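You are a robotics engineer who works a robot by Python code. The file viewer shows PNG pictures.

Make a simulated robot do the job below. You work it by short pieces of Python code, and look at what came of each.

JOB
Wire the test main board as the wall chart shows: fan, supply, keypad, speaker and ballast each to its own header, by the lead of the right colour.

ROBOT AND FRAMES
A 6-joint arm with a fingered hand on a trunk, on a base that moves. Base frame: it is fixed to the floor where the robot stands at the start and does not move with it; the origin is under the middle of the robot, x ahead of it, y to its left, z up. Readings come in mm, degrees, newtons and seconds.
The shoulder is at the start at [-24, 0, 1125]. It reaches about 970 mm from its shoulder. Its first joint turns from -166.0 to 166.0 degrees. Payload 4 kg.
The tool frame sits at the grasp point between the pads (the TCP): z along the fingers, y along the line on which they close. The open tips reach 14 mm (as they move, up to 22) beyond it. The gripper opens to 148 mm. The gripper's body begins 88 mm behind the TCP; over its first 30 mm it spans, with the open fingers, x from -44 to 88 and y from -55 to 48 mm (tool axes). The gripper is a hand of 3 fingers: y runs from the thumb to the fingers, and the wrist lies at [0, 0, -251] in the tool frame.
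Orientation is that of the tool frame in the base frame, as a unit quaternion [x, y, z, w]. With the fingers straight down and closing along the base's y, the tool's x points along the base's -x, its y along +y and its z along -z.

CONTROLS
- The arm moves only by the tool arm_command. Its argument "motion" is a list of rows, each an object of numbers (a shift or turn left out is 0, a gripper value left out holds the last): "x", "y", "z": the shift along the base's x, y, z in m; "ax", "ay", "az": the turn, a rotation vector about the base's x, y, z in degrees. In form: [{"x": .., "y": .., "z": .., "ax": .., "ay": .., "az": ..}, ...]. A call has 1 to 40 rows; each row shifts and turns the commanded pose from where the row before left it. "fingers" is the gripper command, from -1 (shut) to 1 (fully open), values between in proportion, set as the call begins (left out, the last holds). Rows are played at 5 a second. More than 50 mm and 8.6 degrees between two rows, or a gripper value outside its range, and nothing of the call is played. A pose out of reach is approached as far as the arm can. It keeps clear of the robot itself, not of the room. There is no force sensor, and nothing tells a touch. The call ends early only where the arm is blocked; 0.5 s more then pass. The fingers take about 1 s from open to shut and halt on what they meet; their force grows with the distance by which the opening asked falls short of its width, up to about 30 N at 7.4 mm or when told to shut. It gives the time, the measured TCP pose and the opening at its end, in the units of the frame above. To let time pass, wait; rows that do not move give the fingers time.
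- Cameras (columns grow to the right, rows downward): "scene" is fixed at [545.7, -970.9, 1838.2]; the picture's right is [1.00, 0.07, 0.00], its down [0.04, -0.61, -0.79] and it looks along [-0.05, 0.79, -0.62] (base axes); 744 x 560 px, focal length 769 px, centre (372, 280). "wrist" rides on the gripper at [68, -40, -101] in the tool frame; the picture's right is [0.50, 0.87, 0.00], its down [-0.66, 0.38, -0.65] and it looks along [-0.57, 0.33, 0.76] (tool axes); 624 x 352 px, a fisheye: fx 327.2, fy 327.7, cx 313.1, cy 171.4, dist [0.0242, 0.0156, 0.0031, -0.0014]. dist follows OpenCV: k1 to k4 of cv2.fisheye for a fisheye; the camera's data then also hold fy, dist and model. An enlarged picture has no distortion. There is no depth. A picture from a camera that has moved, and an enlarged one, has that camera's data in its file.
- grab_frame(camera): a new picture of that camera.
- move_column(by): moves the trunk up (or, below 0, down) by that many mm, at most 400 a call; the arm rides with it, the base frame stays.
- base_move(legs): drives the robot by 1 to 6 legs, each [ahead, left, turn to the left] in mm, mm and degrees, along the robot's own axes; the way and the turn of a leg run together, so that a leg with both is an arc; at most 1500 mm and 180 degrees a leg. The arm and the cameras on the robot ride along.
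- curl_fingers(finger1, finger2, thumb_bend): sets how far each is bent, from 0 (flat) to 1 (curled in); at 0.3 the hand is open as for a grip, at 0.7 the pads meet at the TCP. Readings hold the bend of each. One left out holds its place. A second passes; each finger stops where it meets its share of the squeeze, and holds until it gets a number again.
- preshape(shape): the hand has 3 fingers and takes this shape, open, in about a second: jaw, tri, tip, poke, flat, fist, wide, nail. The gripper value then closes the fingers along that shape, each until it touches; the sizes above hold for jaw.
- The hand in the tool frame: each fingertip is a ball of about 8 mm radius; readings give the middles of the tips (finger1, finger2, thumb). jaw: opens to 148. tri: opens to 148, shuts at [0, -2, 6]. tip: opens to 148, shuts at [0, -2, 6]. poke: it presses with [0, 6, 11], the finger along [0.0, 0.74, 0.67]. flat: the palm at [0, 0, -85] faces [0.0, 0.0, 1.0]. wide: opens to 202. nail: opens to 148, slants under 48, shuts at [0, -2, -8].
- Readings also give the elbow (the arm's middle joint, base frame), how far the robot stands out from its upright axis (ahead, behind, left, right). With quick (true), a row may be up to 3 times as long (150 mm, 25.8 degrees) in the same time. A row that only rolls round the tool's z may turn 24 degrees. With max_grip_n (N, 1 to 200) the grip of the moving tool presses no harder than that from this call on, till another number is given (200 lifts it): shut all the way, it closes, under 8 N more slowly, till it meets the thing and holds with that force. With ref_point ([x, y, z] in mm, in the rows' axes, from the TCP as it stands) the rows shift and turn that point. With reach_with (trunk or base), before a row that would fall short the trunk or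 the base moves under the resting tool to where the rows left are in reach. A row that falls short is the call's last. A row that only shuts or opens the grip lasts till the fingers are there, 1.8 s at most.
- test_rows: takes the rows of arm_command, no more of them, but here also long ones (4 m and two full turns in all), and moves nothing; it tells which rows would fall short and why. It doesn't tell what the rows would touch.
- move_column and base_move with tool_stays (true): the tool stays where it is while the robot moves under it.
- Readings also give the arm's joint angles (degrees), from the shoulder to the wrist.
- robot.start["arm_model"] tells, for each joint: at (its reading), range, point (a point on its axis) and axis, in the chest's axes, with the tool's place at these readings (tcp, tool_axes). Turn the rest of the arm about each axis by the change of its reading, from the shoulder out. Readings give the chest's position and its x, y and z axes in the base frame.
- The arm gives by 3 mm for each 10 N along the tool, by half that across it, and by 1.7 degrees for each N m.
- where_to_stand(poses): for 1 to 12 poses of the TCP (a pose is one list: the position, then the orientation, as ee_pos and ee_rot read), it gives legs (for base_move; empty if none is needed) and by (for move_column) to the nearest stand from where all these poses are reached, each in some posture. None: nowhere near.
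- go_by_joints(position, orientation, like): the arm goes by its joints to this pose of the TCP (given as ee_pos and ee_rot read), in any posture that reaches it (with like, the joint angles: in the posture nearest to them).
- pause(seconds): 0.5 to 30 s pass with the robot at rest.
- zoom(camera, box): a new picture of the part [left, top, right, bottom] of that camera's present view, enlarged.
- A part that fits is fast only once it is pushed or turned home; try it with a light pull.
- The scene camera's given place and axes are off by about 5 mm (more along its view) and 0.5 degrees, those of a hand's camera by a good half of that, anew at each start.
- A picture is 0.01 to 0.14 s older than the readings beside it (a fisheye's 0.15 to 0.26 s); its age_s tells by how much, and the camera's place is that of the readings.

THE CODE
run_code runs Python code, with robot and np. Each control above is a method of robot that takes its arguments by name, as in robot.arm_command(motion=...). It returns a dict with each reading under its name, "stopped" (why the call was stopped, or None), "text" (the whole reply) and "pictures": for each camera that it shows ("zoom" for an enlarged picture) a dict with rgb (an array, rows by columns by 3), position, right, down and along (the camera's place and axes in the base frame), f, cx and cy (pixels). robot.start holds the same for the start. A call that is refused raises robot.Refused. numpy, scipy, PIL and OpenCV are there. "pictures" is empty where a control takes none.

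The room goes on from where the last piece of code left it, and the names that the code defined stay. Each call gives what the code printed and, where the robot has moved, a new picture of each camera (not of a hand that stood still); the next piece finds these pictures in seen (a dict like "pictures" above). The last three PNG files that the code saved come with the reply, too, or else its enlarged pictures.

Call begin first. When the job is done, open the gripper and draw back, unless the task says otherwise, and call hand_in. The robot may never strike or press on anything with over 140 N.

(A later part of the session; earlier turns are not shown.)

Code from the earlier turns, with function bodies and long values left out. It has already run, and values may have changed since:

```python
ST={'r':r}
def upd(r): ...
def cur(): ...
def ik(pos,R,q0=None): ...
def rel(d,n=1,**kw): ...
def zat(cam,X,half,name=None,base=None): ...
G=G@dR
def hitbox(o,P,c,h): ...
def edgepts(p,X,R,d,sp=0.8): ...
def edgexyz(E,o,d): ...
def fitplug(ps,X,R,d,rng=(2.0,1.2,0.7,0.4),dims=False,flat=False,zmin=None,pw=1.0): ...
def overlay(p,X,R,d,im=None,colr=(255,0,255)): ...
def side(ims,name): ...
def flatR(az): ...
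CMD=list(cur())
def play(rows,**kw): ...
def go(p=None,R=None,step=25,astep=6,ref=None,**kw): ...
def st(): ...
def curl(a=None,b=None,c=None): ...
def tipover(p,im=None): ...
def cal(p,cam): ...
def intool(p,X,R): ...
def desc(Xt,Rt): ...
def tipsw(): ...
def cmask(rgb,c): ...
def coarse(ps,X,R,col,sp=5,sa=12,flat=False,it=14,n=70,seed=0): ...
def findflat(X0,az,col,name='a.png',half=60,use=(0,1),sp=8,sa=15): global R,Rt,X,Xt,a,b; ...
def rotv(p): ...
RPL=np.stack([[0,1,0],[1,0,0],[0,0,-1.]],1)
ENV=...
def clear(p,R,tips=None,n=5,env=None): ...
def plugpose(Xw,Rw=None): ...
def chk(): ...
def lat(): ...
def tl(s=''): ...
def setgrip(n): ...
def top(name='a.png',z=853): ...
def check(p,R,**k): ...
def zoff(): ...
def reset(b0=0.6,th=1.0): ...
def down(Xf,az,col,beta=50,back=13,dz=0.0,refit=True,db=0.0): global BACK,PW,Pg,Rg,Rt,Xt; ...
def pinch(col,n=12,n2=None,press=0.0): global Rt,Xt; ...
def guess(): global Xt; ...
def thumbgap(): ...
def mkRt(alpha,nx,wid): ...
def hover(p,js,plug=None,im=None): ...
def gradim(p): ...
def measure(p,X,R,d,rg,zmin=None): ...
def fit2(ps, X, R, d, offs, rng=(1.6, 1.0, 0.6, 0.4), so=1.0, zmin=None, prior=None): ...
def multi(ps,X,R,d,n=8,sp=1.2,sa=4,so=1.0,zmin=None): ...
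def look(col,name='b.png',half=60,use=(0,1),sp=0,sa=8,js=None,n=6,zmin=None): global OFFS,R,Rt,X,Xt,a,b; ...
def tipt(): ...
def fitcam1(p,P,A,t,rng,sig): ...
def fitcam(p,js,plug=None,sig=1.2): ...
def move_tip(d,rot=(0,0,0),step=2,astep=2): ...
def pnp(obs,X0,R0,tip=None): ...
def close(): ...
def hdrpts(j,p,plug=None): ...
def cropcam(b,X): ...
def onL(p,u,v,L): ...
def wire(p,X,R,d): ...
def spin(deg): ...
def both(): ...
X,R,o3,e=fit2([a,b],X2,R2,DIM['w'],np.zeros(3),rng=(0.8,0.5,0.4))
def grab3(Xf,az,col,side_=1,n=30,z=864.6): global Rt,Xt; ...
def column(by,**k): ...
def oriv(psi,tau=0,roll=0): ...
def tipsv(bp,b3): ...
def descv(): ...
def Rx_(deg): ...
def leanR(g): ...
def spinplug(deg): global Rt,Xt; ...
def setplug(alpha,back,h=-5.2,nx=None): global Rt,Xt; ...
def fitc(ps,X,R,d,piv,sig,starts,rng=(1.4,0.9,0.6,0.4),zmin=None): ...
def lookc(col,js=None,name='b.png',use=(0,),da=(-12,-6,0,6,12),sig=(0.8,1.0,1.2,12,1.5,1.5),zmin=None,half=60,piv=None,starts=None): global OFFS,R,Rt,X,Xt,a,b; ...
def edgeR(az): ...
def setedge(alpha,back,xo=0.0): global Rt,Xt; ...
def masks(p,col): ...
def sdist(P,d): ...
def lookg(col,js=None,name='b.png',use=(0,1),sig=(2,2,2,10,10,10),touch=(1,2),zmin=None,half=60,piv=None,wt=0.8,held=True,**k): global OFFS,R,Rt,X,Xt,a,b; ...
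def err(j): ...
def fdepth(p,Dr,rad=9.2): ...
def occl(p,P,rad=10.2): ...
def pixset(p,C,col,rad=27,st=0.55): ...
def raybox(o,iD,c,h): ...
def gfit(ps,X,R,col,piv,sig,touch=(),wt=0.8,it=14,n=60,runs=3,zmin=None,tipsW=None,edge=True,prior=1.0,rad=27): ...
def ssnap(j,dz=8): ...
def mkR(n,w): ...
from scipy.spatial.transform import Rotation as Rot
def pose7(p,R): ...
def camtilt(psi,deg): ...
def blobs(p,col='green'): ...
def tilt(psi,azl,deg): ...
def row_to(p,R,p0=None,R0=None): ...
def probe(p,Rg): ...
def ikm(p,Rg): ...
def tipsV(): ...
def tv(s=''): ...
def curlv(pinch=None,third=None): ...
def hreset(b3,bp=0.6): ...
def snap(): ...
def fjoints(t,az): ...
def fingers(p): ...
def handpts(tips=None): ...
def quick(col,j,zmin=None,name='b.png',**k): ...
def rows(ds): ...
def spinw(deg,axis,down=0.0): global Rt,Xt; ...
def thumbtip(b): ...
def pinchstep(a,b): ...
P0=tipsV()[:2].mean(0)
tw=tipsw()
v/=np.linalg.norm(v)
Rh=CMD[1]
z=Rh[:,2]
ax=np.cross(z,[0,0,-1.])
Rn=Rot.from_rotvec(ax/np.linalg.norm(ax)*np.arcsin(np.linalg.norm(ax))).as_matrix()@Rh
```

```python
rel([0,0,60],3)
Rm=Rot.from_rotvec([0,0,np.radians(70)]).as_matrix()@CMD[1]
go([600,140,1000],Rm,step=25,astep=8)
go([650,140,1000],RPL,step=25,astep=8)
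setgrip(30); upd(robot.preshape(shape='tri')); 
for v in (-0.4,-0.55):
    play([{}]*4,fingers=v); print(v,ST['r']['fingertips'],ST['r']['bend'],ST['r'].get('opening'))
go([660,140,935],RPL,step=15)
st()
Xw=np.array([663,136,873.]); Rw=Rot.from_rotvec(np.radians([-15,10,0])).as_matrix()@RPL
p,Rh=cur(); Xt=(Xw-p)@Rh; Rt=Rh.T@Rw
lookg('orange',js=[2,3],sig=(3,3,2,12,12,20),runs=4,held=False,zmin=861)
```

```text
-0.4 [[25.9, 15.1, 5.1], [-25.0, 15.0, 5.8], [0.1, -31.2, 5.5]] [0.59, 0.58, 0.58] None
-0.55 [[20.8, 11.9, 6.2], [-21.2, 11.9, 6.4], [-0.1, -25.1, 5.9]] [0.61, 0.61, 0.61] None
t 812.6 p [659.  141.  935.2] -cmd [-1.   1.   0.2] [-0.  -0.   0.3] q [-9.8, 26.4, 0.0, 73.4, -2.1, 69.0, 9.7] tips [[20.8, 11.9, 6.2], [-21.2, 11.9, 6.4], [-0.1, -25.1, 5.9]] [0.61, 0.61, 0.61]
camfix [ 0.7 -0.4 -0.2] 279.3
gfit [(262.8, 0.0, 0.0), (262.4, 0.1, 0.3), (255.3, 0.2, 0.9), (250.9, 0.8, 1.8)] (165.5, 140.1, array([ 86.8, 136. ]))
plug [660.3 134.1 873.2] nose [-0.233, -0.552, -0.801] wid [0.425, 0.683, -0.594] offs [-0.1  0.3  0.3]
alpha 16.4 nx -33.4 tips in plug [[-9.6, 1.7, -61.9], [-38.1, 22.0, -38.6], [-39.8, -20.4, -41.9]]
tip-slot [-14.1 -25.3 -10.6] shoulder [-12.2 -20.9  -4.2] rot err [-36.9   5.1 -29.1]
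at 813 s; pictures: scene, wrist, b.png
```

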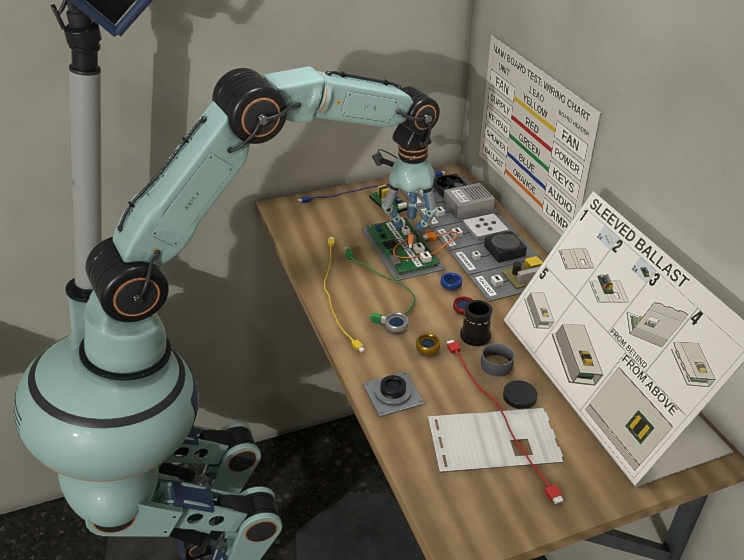

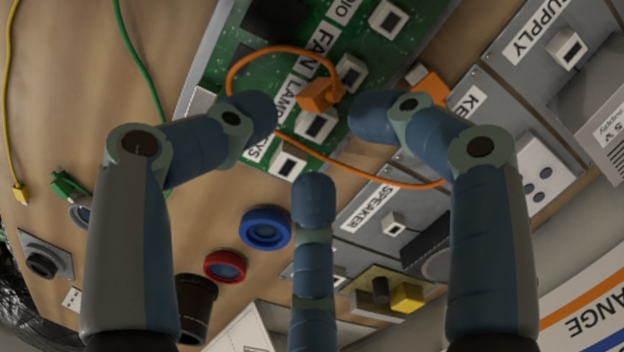

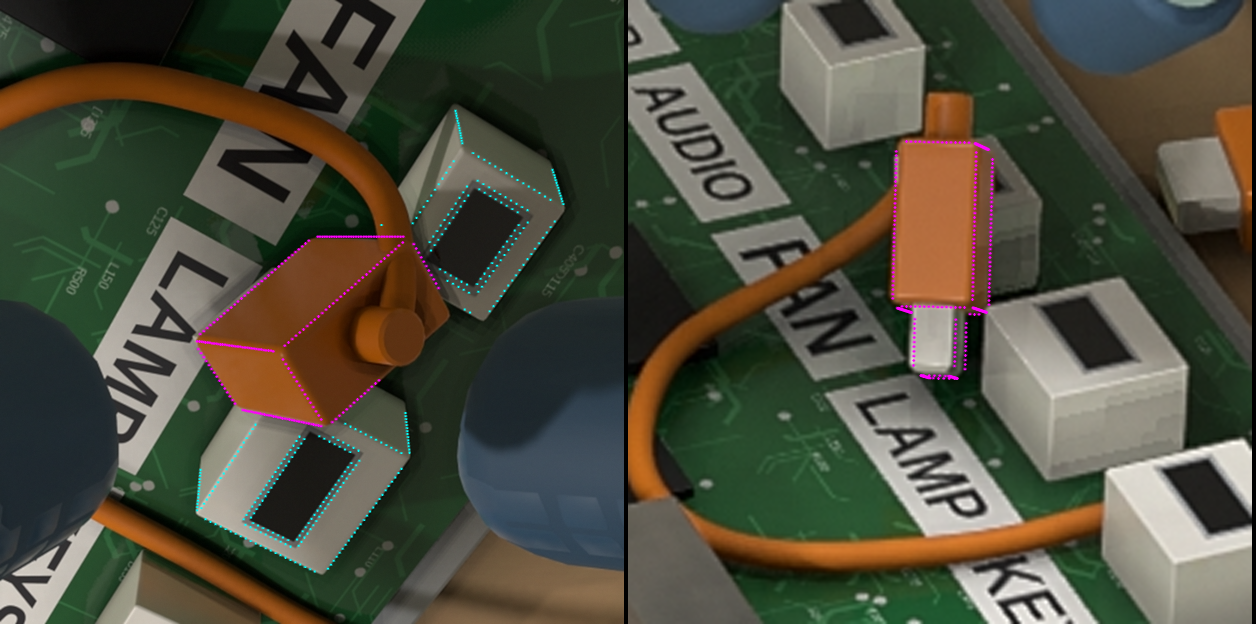

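```python
ENV.pop('orangeB',None); ENV.pop('hdrs',None)
for j in range(5):
    w,d=((10,9) if j in(0,3,4) else (7.5,6.5)); ENV['h%d'%j]=(G[j][0]-d,G[j][0]+d,G[j][1]-w,G[j][1]+w,877.4)
curl(0.69,0.69,0.58); st()
VT=[[8.6,5,6],[-8.6,5,6],[0,-30,6]]
def visepose(Xp,Rp,sgn,al,b,dx=0,gap=0.7):
    """tool y = sgn*plug y; tool turned by al (deg) about plug y; plug point (dx,0,-b) between the tips"""
    Rh=Rp@Rot.from_euler('y',al,degrees=True).as_matrix()@(np.eye(3) if sgn>0 else np.diag([-1,-1,1.]))
    C=Xp+Rp@np.array([dx,0,-b]); return C-Rh@np.array([0,5-13-gap,6.]),Rh
XB,RB=X.copy(),R.copy(); print(RB)
for sgn in (1,-1):
  for al in (0,12,-12,20):
    for b,dx in ((15,0),(16,-1.5)):
        p,Rh=visepose(XB,RB,sgn,al,b,dx); print(sgn,al,b,dx,'z',Rh[:,2].round(2),ikm(p,Rh),clear(p,Rh,tips=VT,n=3))
```

```text
t 813.5 p [659.2 140.8 935. ] -cmd [-0.8  0.8  0. ] [-0.  -0.2  0.3] q [-9.8, 26.4, 0.0, 73.5, -2.1, 68.9, 9.7] tips [[9.5, 5.3, 5.5], [-8.0, 4.6, 6.3], [-0.2, -32.4, 5.7]] [0.69, 0.69, 0.57]
[[ 0.4  0.9 -0.2]
 [ 0.7 -0.5 -0.6]
 [-0.6  0.1 -0.8]]
1 0 15 0 z [-0.2 -0.6 -0.8] [[-20.0, 53.0, 0.0, 39.0, -31.0, 103.0, 50.0]] [('f1.0', 'h2', -1.5), ('f1.0', 'h3', 4.8), ('f2.0', 'h3', 5.5)]
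1 0 16 -1.5 z [-0.2 -0.6 -0.8] [[-20.0, 53.0, 0.0, 39.0, -31.0, 103.0, 50.0]] [('f1.0', 'h2', -0.5), ('f1.0', 'h3', 5.0), ('f2.0', 'h3', 7.2)]
1 12 15 0 z [-0.1 -0.4 -0.9] [[-18.0, 43.0, 0.0, 55.0, -23.0, 88.0, 51.0]] [('f1.0', 'h2', -1.2), ('f2.0', 'h3', 4.0), ('f1.0', 'h3', 6.2)]
1 12 16 -1.5 z [-0.1 -0.4 -0.9] [[-18.0, 43.0, 0.0, 55.0, -23.0, 88.0, 51.0]] [('f1.0', 'h2', 0.4), ('f2.0', 'h3', 5.6), ('f1.0', 'h3', 6.4)]
1 -12 15 0 z [-0.3 -0.7 -0.7] [] [('f1.0', 'h2', -2.6), ('f1.0', 'h3', 3.4), ('f1.1', 'pcb', 4.5)]
1 -12 16 -1.5 z [-0.3 -0.7 -0.7] [] [('f1.0', 'h2', -2.1), ('f1.0', 'h3', 3.5), ('f1.1', 'pcb', 6.2)]
1 20 15 0 z [-0.1 -0.3 -1. ] [[-16.0, 37.0, 0.0, 63.0, -18.0, 78.0, 50.0]] [('f1.0', 'h2', -0.5), ('f2.0', 'h3', 2.8), ('f1.0', 'h3', 7.0)]
1 20 16 -1.5 z [-0.1 -0.3 -1. ] [[-16.0, 37.0, 0.0, 63.0, -18.0, 78.0, 50.0]] [('f1.0', 'h2', 1.1), ('f2.0', 'h3', 4.5), ('f1.0', 'h3', 7.3)]
-1 0 15 0 z [-0.2 -0.6 -0.8] [[-21.0, 50.0, 0.0, 46.0, -30.0, 100.0, -127.0]] [('f2.1', 'h1', -0.9), ('f2.0', 'h2', 0.8), ('f3.0', 'h3', 1.5)]
-1 0 16 -1.5 z [-0.2 -0.6 -0.8] [[-21.0, 50.0, 0.0, 46.0, -30.0, 100.0, -127.0]] [('f2.1', 'h1', 0.7), ('f2.0', 'h2', 1.6), ('f3.0', 'h3', 3.0)]
-1 12 15 0 z [-0.1 -0.4 -0.9] [[-19.0, 40.0, 0.0, 60.0, -23.0, 86.0, -126.0]] [('f3.0', 'h3', 1.5), ('f2.0', 'h2', 1.6), ('f2.1', 'h1', 2.4)]
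-1 12 16 -1.5 z [-0.1 -0.4 -0.9] [[-19.0, 40.0, 0.0, 60.0, -23.0, 86.0, -126.0]] [('f2.0', 'h2', 2.8), ('f3.0', 'h3', 3.0), ('f2.1', 'h1', 3.9)]
-1 -12 15 0 z [-0.3 -0.7 -0.7] [] [('f2.1', 'h1', -6.2), ('f2.2', 'h0', -3.3), ('f2.1', 'pcb', 1.0)]
-1 -12 16 -1.5 z [-0.3 -0.7 -0.7] [] [('f2.1', 'h1', -5.0), ('f2.2', 'h0', -1.8), ('f2.0', 'h2', 1.5)]
-1 20 15 0 z [-0.1 -0.3 -1. ] [[-17.0, 35.0, 0.0, 68.0, -18.0, 76.0, -128.0]] [('f3.0', 'h3', 1.5), ('f2.0', 'h2', 2.5), ('f2.1', 'h1', 5.5)]
-1 20 16 -1.5 z [-0.1 -0.3 -1. ] [[-17.0, 35.0, 0.0, 68.0, -18.0, 76.0, -128.0]] [('f3.0', 'h3', 3.0), ('f2.0', 'h2', 3.6), ('f2.1', 'h1', 7.2)]
at 814 s; pictures: scene, wrist
```

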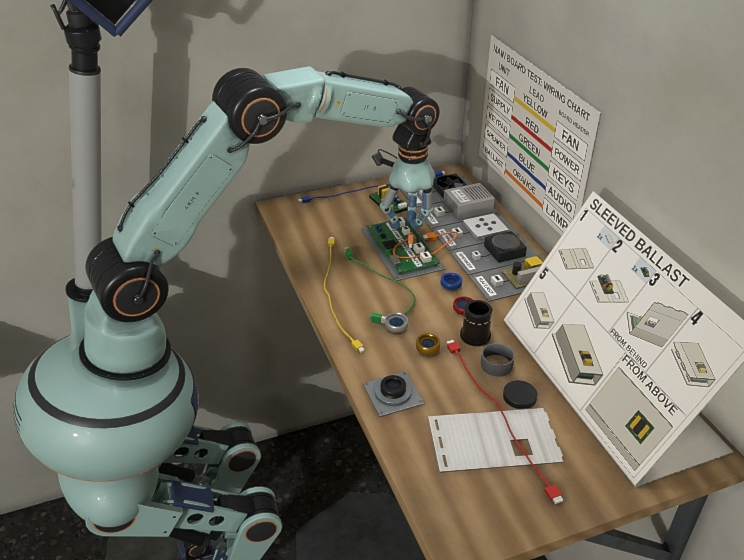

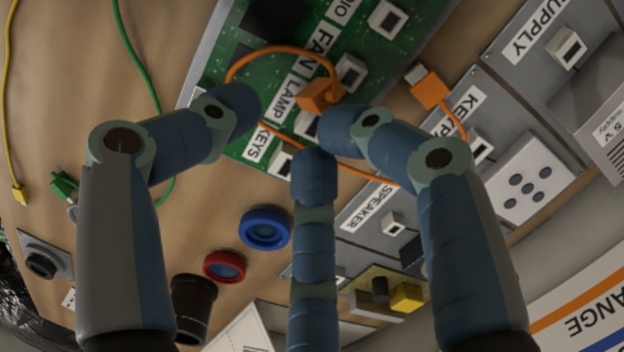

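```python
pg,Rg=visepose(XB,RB,1,12,15.5,-1)
go(pg-Rg[:,2]*35+Rg[:,1]*4,Rg,step=10,astep=4)
go(pg-Rg[:,2]*14+Rg[:,1]*4,Rg,step=6)
st()
p,Rh=cur(); Xt=(XB-p)@Rh; Rt=Rh.T@RB
lookg('orange',js=[2,3],sig=(1.5,1.5,1.5,3,3,3),runs=2,held=False,zmin=861)
print(Xt,Rt, 'want',(XB-pg)@Rg)
```

```text
t 817.1 p [677.9 144.5 906.2] -cmd [0.5 0.6 0.9] [-0.   0.1  0.6] q [-18.1, 43.1, 0.0, 51.9, -23.1, 90.1, 50.2] tips [[8.1, 4.1, 6.9], [-8.0, 4.6, 6.3], [-0.2, -32.4, 5.7]] [0.69, 0.69, 0.57]
camfix [-0.1 -1.2  0.8] 204.1
gfit [(326.0, 0.0, 0.0), (319.0, 1.1, 3.4)] (379.6, 368.1, array([ 77.3, 139. ]))
plug [659.7 134.4 873.9] nose [-0.27, -0.543, -0.795] wid [0.392, 0.692, -0.606] offs [-0.1  0.  -0. ]
alpha 2.3 nx -12.7 tips in plug [[2.3, 16.5, -30.4], [-13.6, 16.6, -27.4], [-5.0, -20.2, -28.3]]
tip-slot [-15.  -25.   -9.9] shoulder [-12.8 -20.6  -3.5] rot err [-36.9   7.8 -27.9]
[ -1.1 -13.4  35.3] [[ 1.   0.  -0.2]
 [-0.   1.  -0. ]
 [ 0.2  0.   1. ]] want [-2.2 -8.7 21.4]
at 817 s; pictures: scene, wrist, b.png
```

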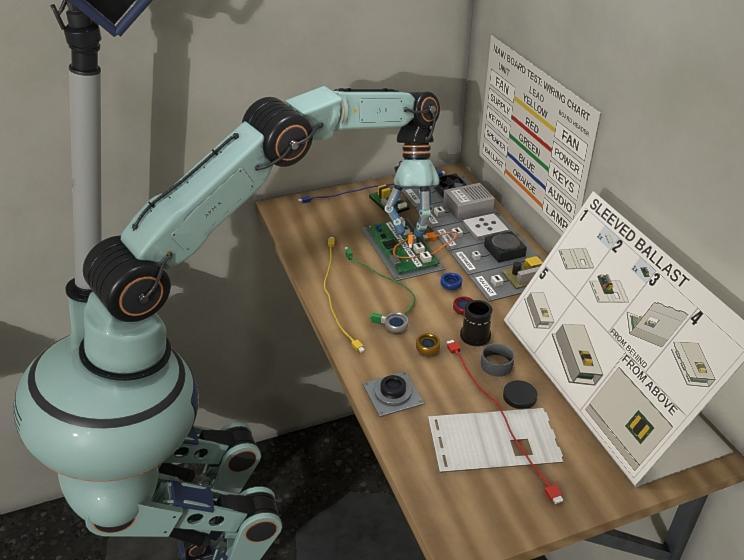

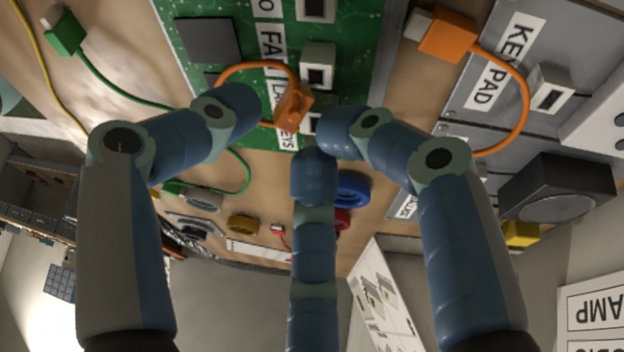

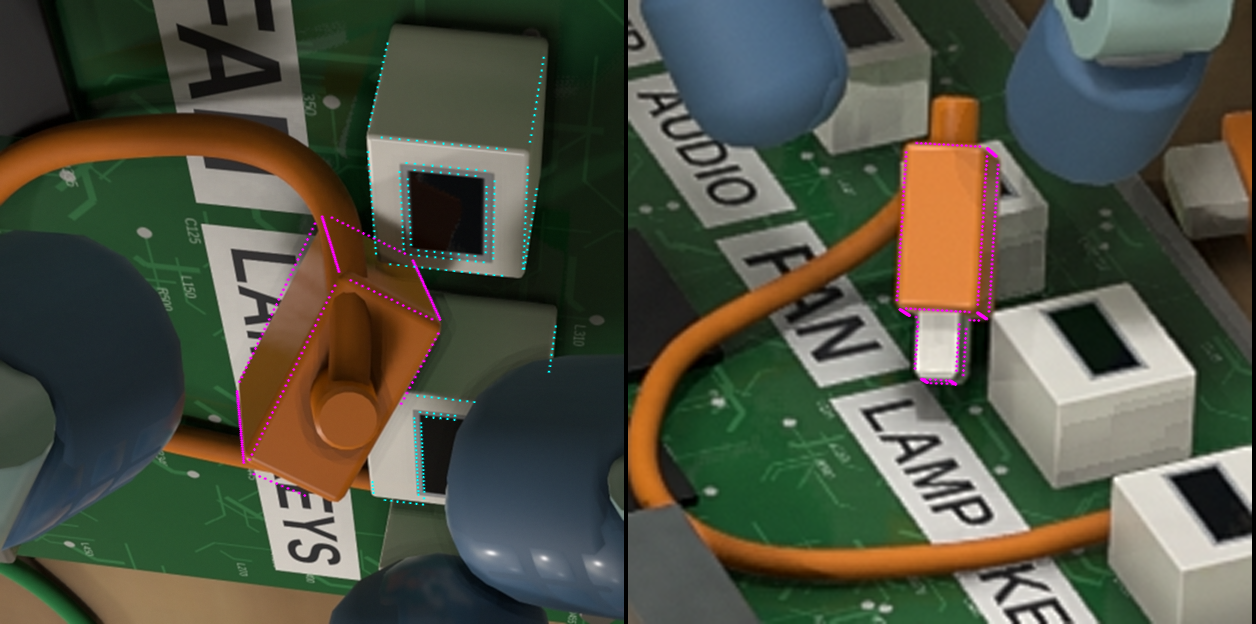

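```python
want=np.array([-2.2,-8.9,21.4]); d=CMD[1]@(Xt-want); print(d)
go(CMD[0]+d+CMD[1][:,1]*2.5,None,step=4)
go(CMD[0]-CMD[1][:,1]*2.5,None,step=2)
ims=[snap()]
setgrip(20); curl(None,None,0.75); st(); ims.append(snap())
side(ims,'a.png')
Xt=want+[0,2,0]
lookg('orange',js=[2,3],sig=(1.5,1.5,1.5,4,4,4),runs=2,zmin=861)
```

```text
[ -5.4  -2.5 -13.4]
t 820.9 p [670.  141.7 891.6] -cmd [-2.   0.4 -0.4] [0.1 0.  0.6] q [-18.0, 42.3, 0.0, 55.8, -23.1, 87.1, 51.3] tips [[9.2, 8.7, 6.7], [-9.1, 8.3, 7.2], [-0.5, -12.5, 6.8]] [0.67, 0.68, 0.69]
camfix [-0.1 -1.2 -1. ] 134.0
gfit [(219.0, 0.0, 0.0), (204.6, 0.6, 3.7)] (281.9, 273.3, array([39. , 98.9]))
plug [662.6 133.3 875. ] nose [-0.303, -0.542, -0.784] wid [0.304, 0.725, -0.618] offs [-0.2  0.1  0. ]
alpha 3.9 nx -13.9 tips in plug [[6.7, 13.7, -15.4], [-10.8, 11.4, -10.5], [0.0, -8.3, -11.5]]
tip-slot [-12.3 -26.   -8.7] shoulder [ -9.9 -21.7  -2.5] rot err [-36.9  11.4 -23.2]
at 821 s; pictures: scene, wrist, a.png, b.png
```

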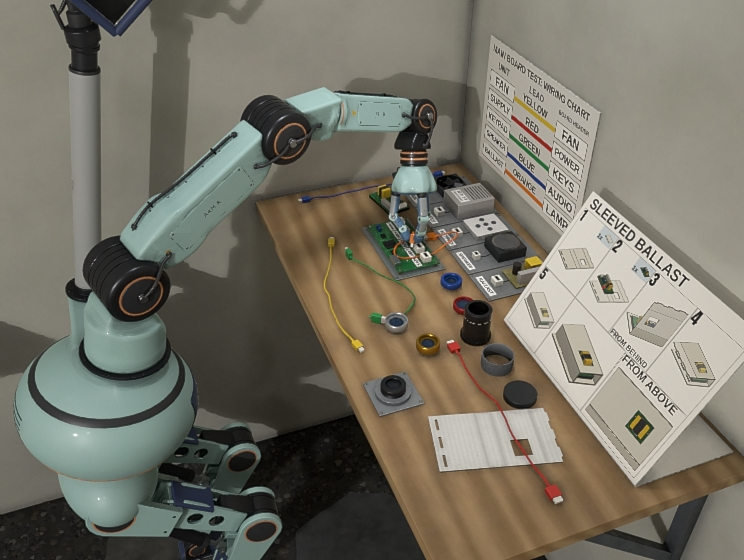

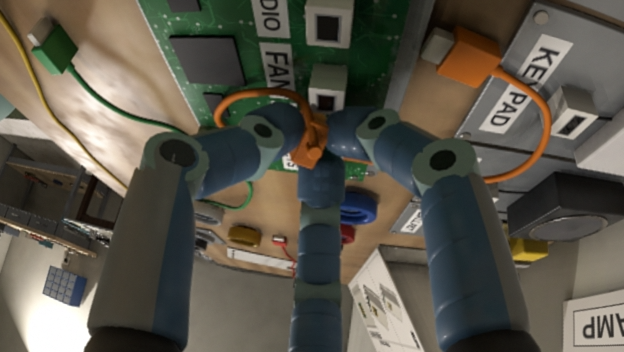

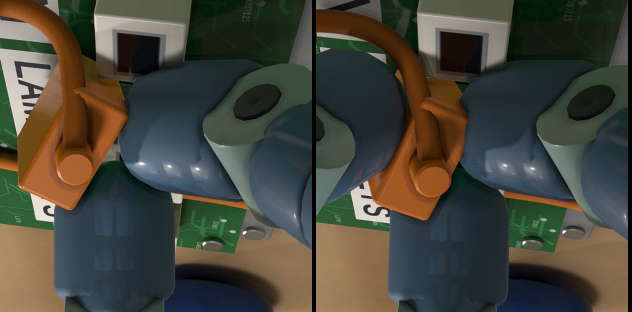

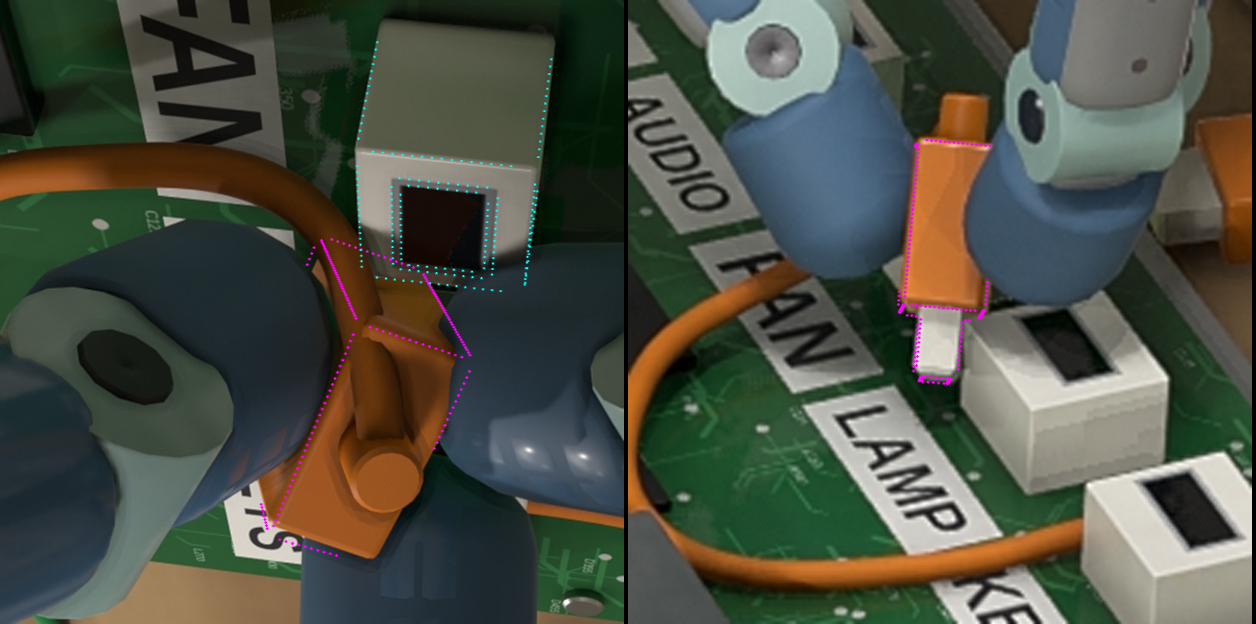

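```python
rel([-2,-2,22],4)
def goplug(Xs,Rp,**k):
    go(Xs,Rp@Rt.T,ref=Xt,**k)
goplug(G[3]+[0,0,22],RPL,step=6,astep=4)
st()
lookg('orange',js=[3],sig=(1.5,1.5,1.5,4,4,4),runs=3)
```

```text
t 824.9 p [675.  116.6 917.9] -cmd [-1.1  0.3 -0.5] [-0.2 -0.4  0.2] q [-1.3, 25.1, 0.0, 79.9, 15.1, 58.7, -0.2] tips [[8.9, 5.5, 6.9], [-9.1, 6.6, 6.1], [0.2, -13.0, 7.7]] [0.68, 0.68, 0.69]
camfix [ 0.2 -0.4  0.6] 52.7
gfit [(174.8, 0.0, 0.0), (170.5, 0.6, 1.1), (168.1, 0.8, 1.6)] (326.3, 312.8, array([21.1, 61.6]))
plug [673.6 119.8 897.4] nose [0.106, 0.009, -0.994] wid [0.1, 0.995, 0.02] offs [-0.1  0.  -0.1]
alpha -1.9 nx -12.6 tips in plug [[7.4, 10.7, -15.9], [-10.3, 11.3, -12.8], [-0.5, -8.1, -13.9]]
tip-slot [ 1.8  1.  12.1] shoulder [ 1.   0.9 20. ] rot err [ 0.9 -6.  -5.8]
at 825 s; pictures: scene, wrist, b.png
```

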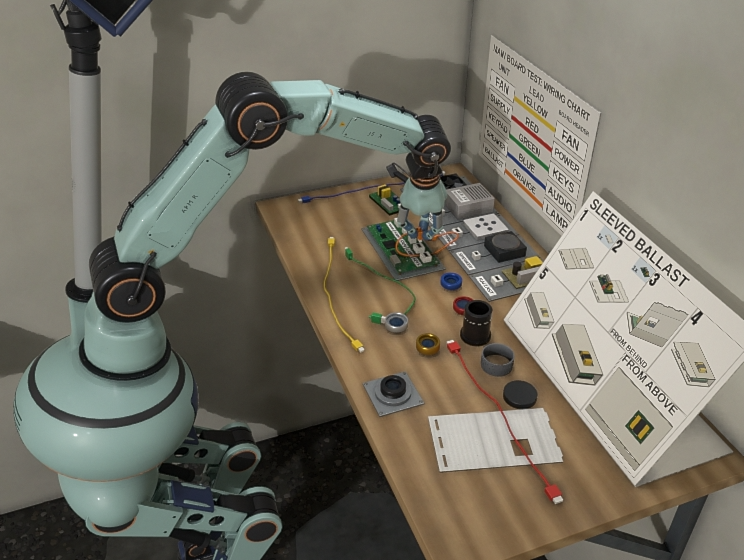

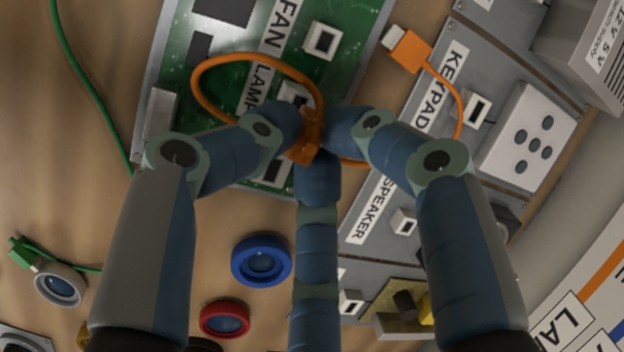

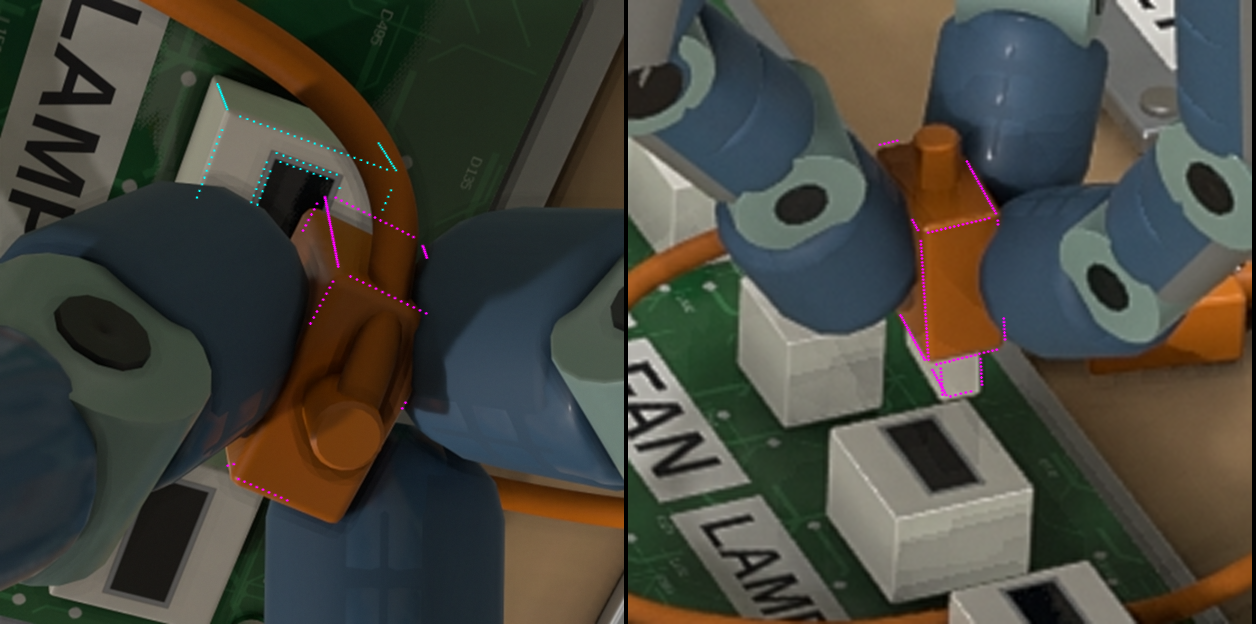

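```python
e,r=err(3); move_tip([-e[0],-e[1],4-e[2]],rot=-r,step=3,astep=3)
quick('orange',3,runs=2)
e,r=err(3); move_tip([-e[0],-e[1],2-e[2]],rot=-r*0.8,step=3,astep=3)
quick('orange',3,runs=2); st()
```

```text
camfix [ 1.4  0.3 -0.6] 40.7
gfit [(162.0, 0.0, 0.0), (157.1, 0.8, 4.2)] (322.1, 317.6, array([17. , 50.2]))
plug [673.5 118.8 887.7] nose [0.067, -0.009, -0.998] wid [0.017, 1.0, -0.008] offs [0.1 0.1 0.1]
alpha -5.8 nx -13.2 tips in plug [[7.3, 10.7, -14.1], [-9.5, 11.8, -10.7], [-1.0, -7.9, -13.1]]
tip-slot [ 1.4 -0.2  2.4] shoulder [ 0.8 -0.1 10.3] rot err [-0.5 -3.8 -1. ]
camfix [ 1.  -0.3 -0.5] 38.8
gfit [(163.5, 0.0, 0.0), (154.3, 0.6, 3.5)] (314.7, 309.2, array([21.1, 50. ]))
plug [672.6 118.8 888.5] nose [0.003, 0.008, -1.0] wid [-0.014, 1.0, 0.008] offs [-0.1 -0.1 -0.1]
alpha -5.3 nx -12.5 tips in plug [[7.3, 10.8, -14.7], [-9.6, 11.6, -11.5], [-0.7, -8.0, -13.7]]
tip-slot [0.1 0.  3.2] shoulder [ 0.  -0.  11.2] rot err [ 0.5 -0.2  0.8]
t 826.6 p [677.4 115.8 908.1] -cmd [-0.4 -0.3 -1.3] [ 0.2 -0.2  0.4] q [-1.2, 33.3, 0.0, 66.4, 13.4, 74.2, -2.8] tips [[8.9, 5.5, 6.9], [-8.2, 6.8, 6.2], [0.2, -13.0, 7.7]] [0.68, 0.68, 0.69]
at 827 s; pictures: scene, wrist, b.png
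```

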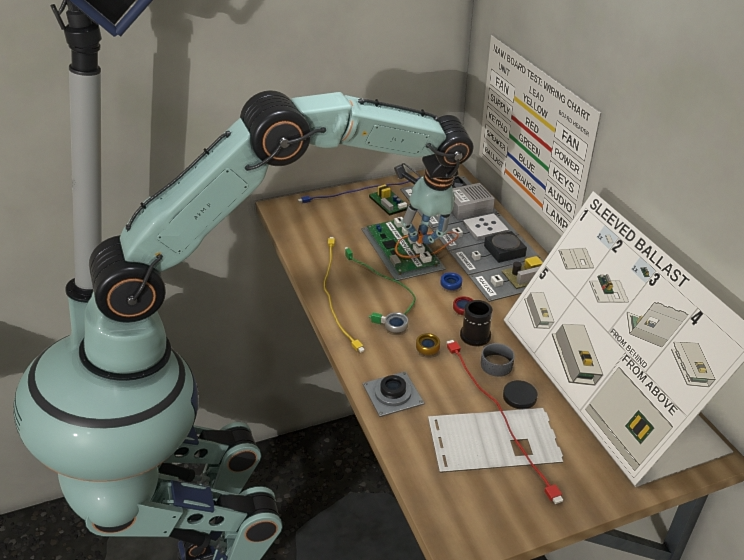

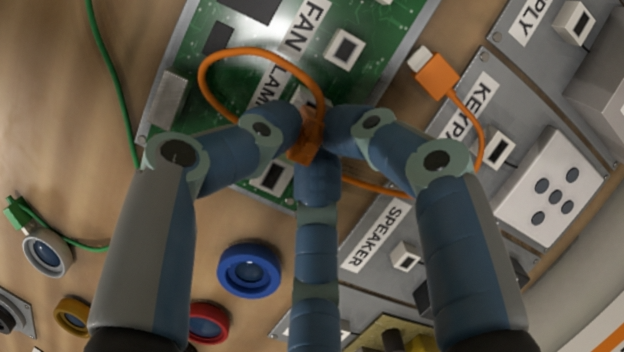

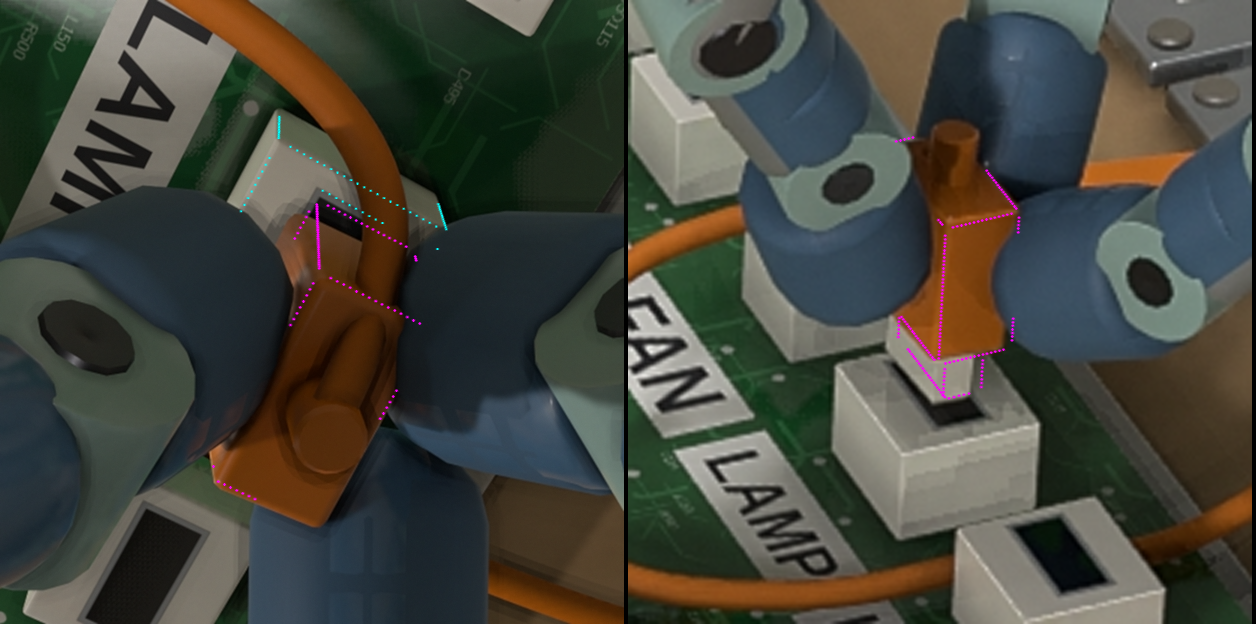

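```python
move_tip([0.7,0,-1.5],rot=[0,-2,0]); ims=[ssnap(3,12)]; st()
for k in range(3):
    rel([0,0,-2]); st(); ims.append(ssnap(3,12))
side(ims,'a.png')
```

```text
t 827.2 p [676.9 117.3 907.3] -cmd [-0.6  1.3 -0.7] [ 0.2 -0.1  0.5] q [-1.2, 31.9, 0.0, 69.2, 13.7, 71.0, -3.7] tips [[8.9, 5.5, 6.9], [-8.2, 6.8, 6.2], [0.2, -13.0, 7.7]] [0.68, 0.68, 0.69]
t 827.8 p [676.6 115.9 903.6] -cmd [-0.9 -0.1 -2.4] [ 0.2 -0.1  0.5] q [-1.2, 32.0, 0.0, 69.4, 13.7, 70.6, -3.8] tips [[8.9, 5.5, 6.9], [-8.2, 6.8, 6.2], [0.2, -13.0, 7.7]] [0.68, 0.68, 0.69]
t 828.3 p [676.5 115.7 903.2] -cmd [-1.  -0.3 -0.8] [ 0.3 -0.3  0.4] q [-1.1, 32.0, 0.0, 69.4, 13.8, 70.5, -3.9] tips [[8.9, 5.5, 6.9], [-8.2, 6.8, 6.2], [0.2, -13.0, 7.7]] [0.68, 0.68, 0.69]
t 828.7 p [675.9 115.7 904.2] -cmd [-1.6 -0.4  2.2] [ 0.3 -0.3  0.4] q [-1.1, 32.1, 0.0, 69.4, 13.8, 70.5, -3.9] tips [[8.9, 5.5, 6.9], [-8.2, 6.8, 6.2], [-0.1, -15.1, 7.2]] [0.68, 0.68, 0.69]
at 829 s; pictures: scene, wrist, a.png
```

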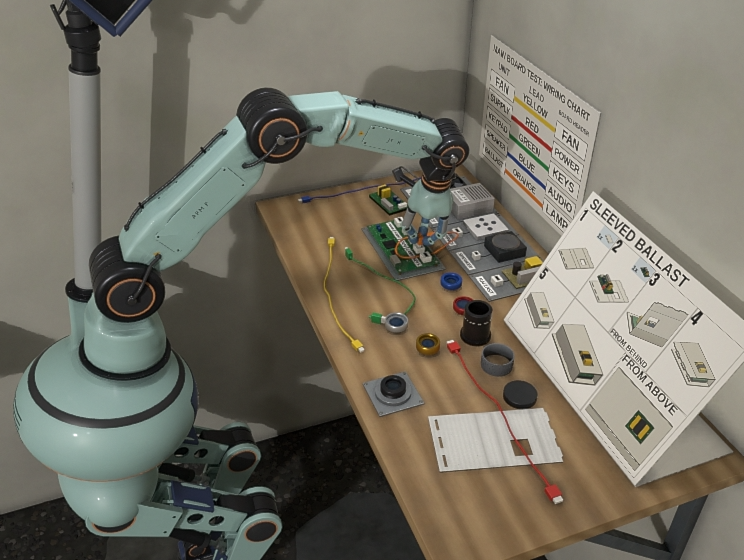

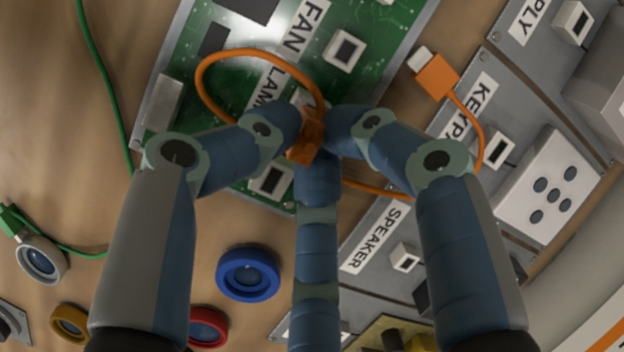

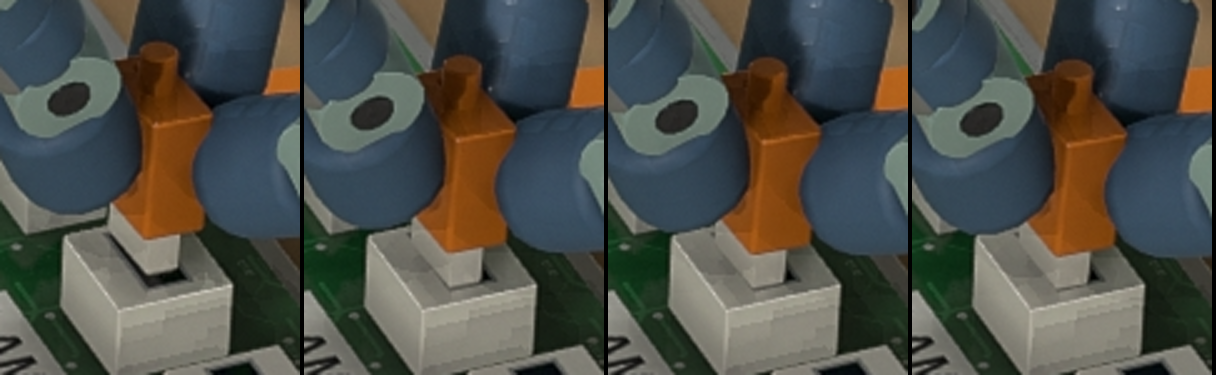

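```python
ims=[]
rel([0.5,0.3,2.5]); st(); ims.append(ssnap(3,12))
rel([1.0,0.5,0]); st(); ims.append(ssnap(3,12))
side(ims+[snap()],'a.png')
quick('orange',3,runs=2)
```

```text
t 829.0 p [676.  116.2 904.6] -cmd [-2.  -0.2  0.1] [ 0.2 -0.2  0.4] q [-1.1, 32.1, 0.0, 69.3, 13.8, 70.7, -3.8] tips [[8.9, 5.5, 6.9], [-8.2, 6.8, 6.2], [-0.4, -13.3, 8.3]] [0.68, 0.68, 0.69]
t 829.6 p [678.1 117.3 902.9] -cmd [-0.9  0.4 -1.6] [ 0.2 -0.2  0.4] q [-1.2, 32.3, 0.0, 68.9, 13.7, 70.8, -3.7] tips [[8.9, 5.5, 6.9], [-8.2, 6.8, 6.2], [-0.4, -13.3, 8.3]] [0.68, 0.69, 0.68]
camfix [-0.4 -0.5 -0.3] 27.6
gfit [(170.5, 0.0, 0.0), (167.4, 1.3, 2.6)] (329.4, 330.2, array([25.1, 47.1]))
plug [674.2 118.4 884.1] nose [0.072, -0.057, -0.996] wid [-0.018, 0.998, -0.058] offs [0.1 0.1 0.2]
alpha -7.5 nx -16.3 tips in plug [[7.4, 10.7, -13.8], [-9.2, 11.1, -9.5], [-0.8, -8.6, -12.2]]
tip-slot [ 2.1 -0.9 -1.3] shoulder [ 1.6 -0.5  6.7] rot err [-3.3 -4.1  1.1]
at 830 s; pictures: scene, wrist, a.png, b.png
```

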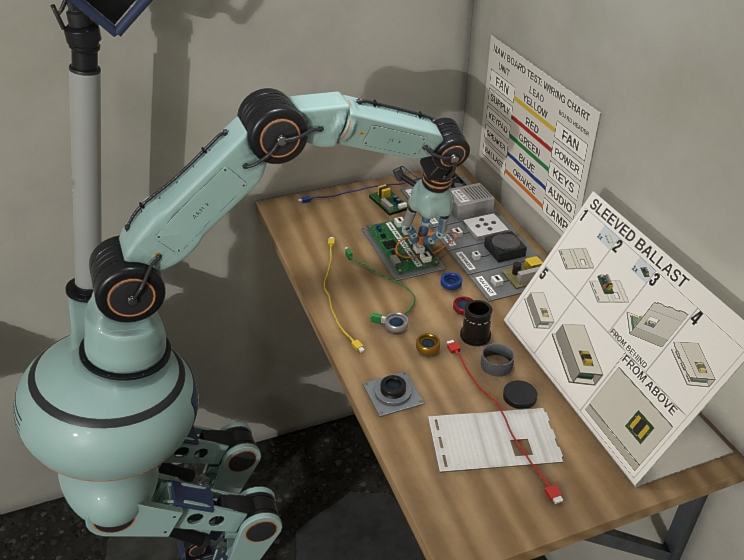

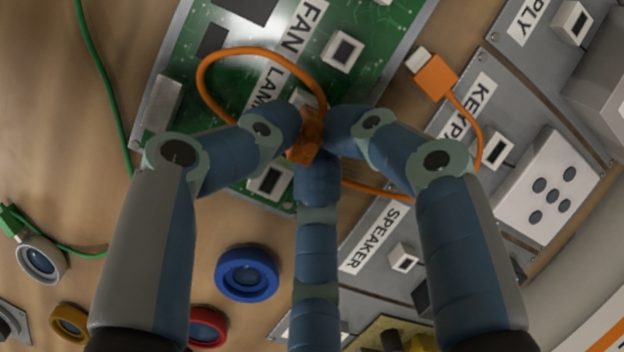

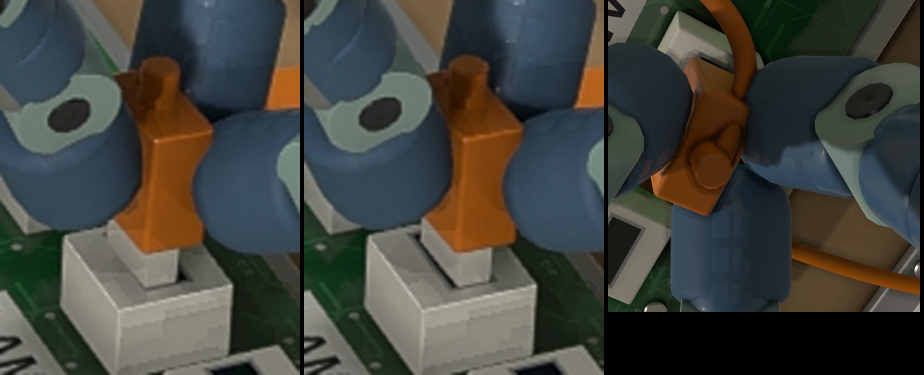

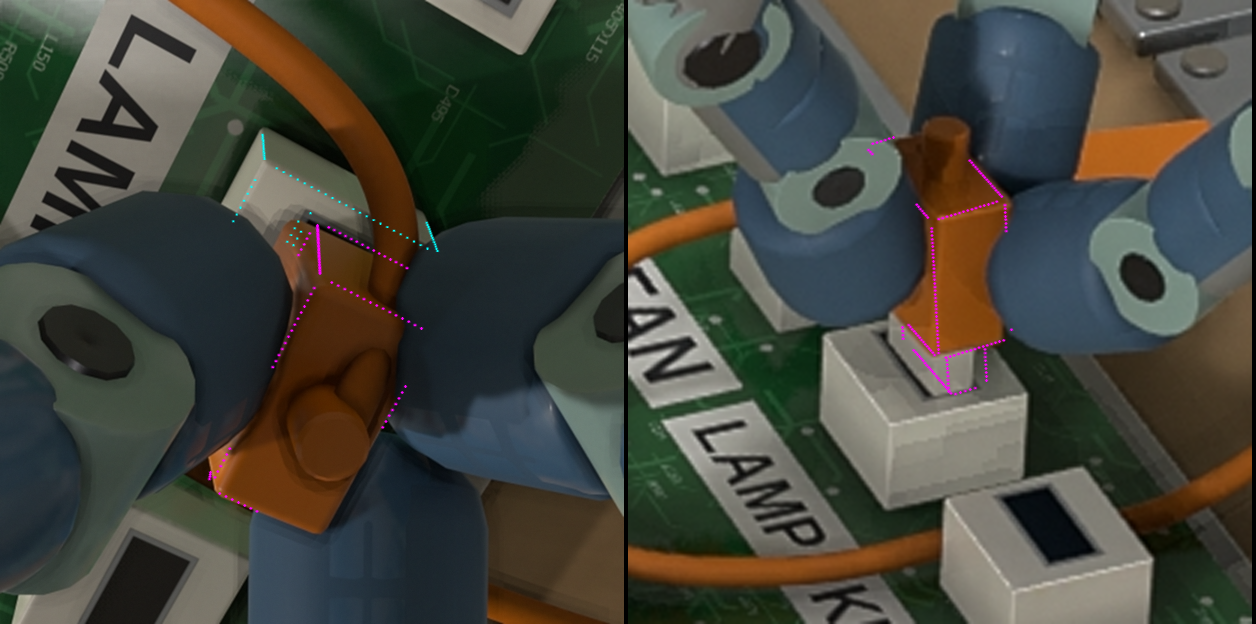

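```python
ims=[]
rel([0,0.7,0]); st(); ims.append(ssnap(3,12))
for k in range(3):
    rel([0,0,-2]); st(); ims.append(ssnap(3,12))
side(ims,'a.png')
```

```text
t 830.6 p [677.7 117.7 903.8] -cmd [-1.4  0.2 -0.7] [ 0.2 -0.2  0.4] q [-1.4, 32.4, 0.0, 68.8, 13.6, 70.8, -3.5] tips [[8.9, 5.5, 6.9], [-8.2, 6.8, 6.2], [-0.4, -13.3, 8.3]] [0.68, 0.69, 0.68]
t 831.1 p [677.8 117.4 903. ] -cmd [-1.2 -0.1  0.5] [ 0.2 -0.2  0.4] q [-1.3, 32.4, 0.0, 68.9, 13.7, 70.6, -3.6] tips [[8.9, 5.5, 6.9], [-8.2, 6.8, 6.2], [-0.4, -13.3, 8.3]] [0.68, 0.69, 0.68]
t 831.6 p [678.2 119.7 902.7] -cmd [-0.8  2.1  2.2] [ 0.2 -0.2  0.4] q [-1.3, 32.6, 0.0, 68.8, 13.7, 70.6, -3.6] tips [[8.9, 5.5, 6.9], [-8.3, 6.2, 6.6], [-0.4, -13.3, 8.3]] [0.68, 0.69, 0.68]
t 832.1 p [676.7 119.3 901.7] -cmd [-2.3  1.7  3.2] [ 0.1 -0.3  0.4] q [-1.4, 32.6, 0.0, 68.9, 13.7, 70.4, -3.6] tips [[8.9, 5.5, 6.9], [-8.3, 6.2, 6.6], [-0.4, -13.3, 8.3]] [0.68, 0.69, 0.68]
at 832 s; pictures: scene, wrist, a.png
```

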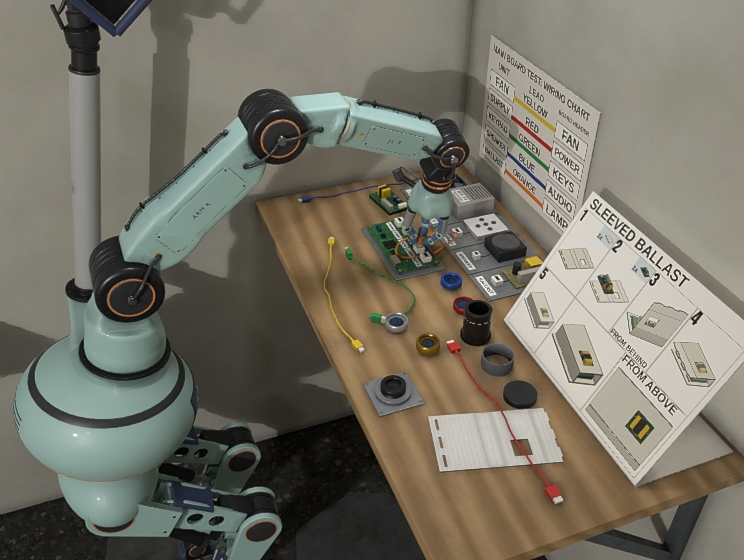

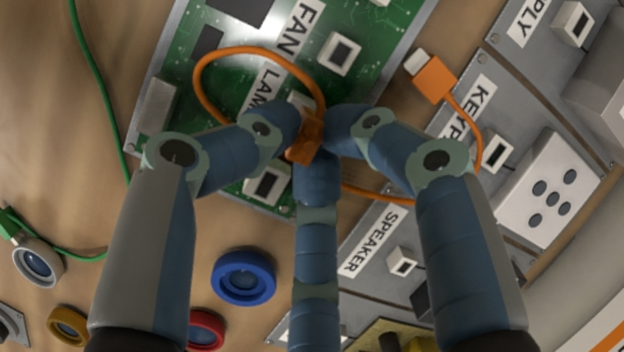

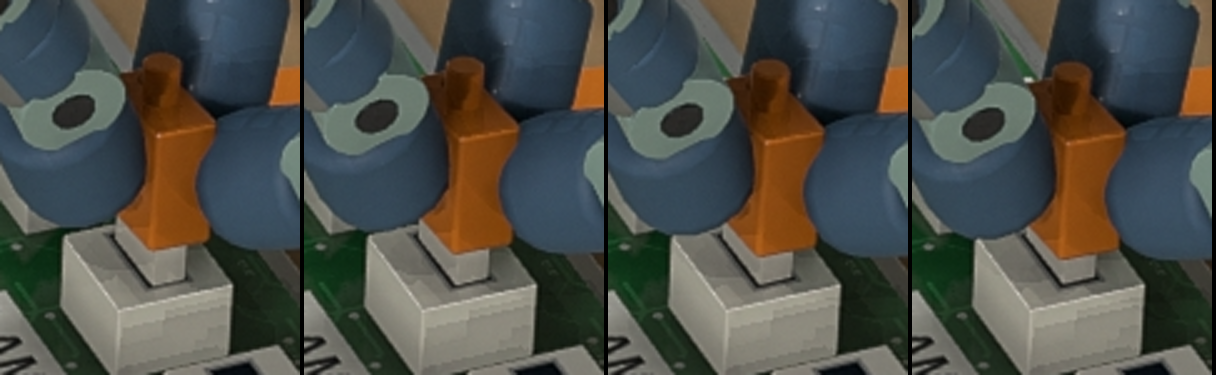

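```python
ims=[]
for k in range(4):
    rel([0,0,-2]); st(); ims.append(ssnap(3,12))
side(ims,'a.png')
```

```text
t 832.4 p [678.3 119.1 899.7] -cmd [-0.7  1.5  3.2] [ 0.1 -0.3  0.4] q [-1.4, 32.6, 0.0, 69.1, 13.7, 70.2, -3.7] tips [[8.9, 5.5, 6.9], [-8.3, 6.2, 6.6], [-0.4, -13.3, 8.3]] [0.68, 0.69, 0.68]
t 832.9 p [679.1 118.3 897.4] -cmd [0.1 0.7 2.9] [ 0.1 -0.3  0.4] q [-1.3, 32.7, 0.0, 69.3, 13.8, 69.9, -3.8] tips [[8.9, 5.5, 6.9], [-8.3, 6.2, 6.6], [-0.4, -13.3, 8.3]] [0.68, 0.69, 0.68]
t 833.2 p [678.2 117.8 896.6] -cmd [-0.8  0.2  4.1] [ 0.1 -0.3  0.4] q [-1.4, 32.8, 0.0, 69.4, 13.8, 69.7, -3.8] tips [[8.9, 5.5, 6.9], [-8.3, 6.2, 6.6], [-0.4, -13.3, 8.3]] [0.68, 0.69, 0.68]
t 833.9 p [677.  118.3 895.6] -cmd [-2.   0.7  5.1] [ 0.2 -0.2  0.5] q [-1.3, 33.0, 0.0, 69.4, 13.8, 69.8, -4.0] tips [[8.9, 7.7, 5.5], [-8.4, 7.9, 6.3], [0.2, -13.1, 6.7]] [0.68, 0.68, 0.68]
at 834 s; pictures: scene, wrist, a.png
```

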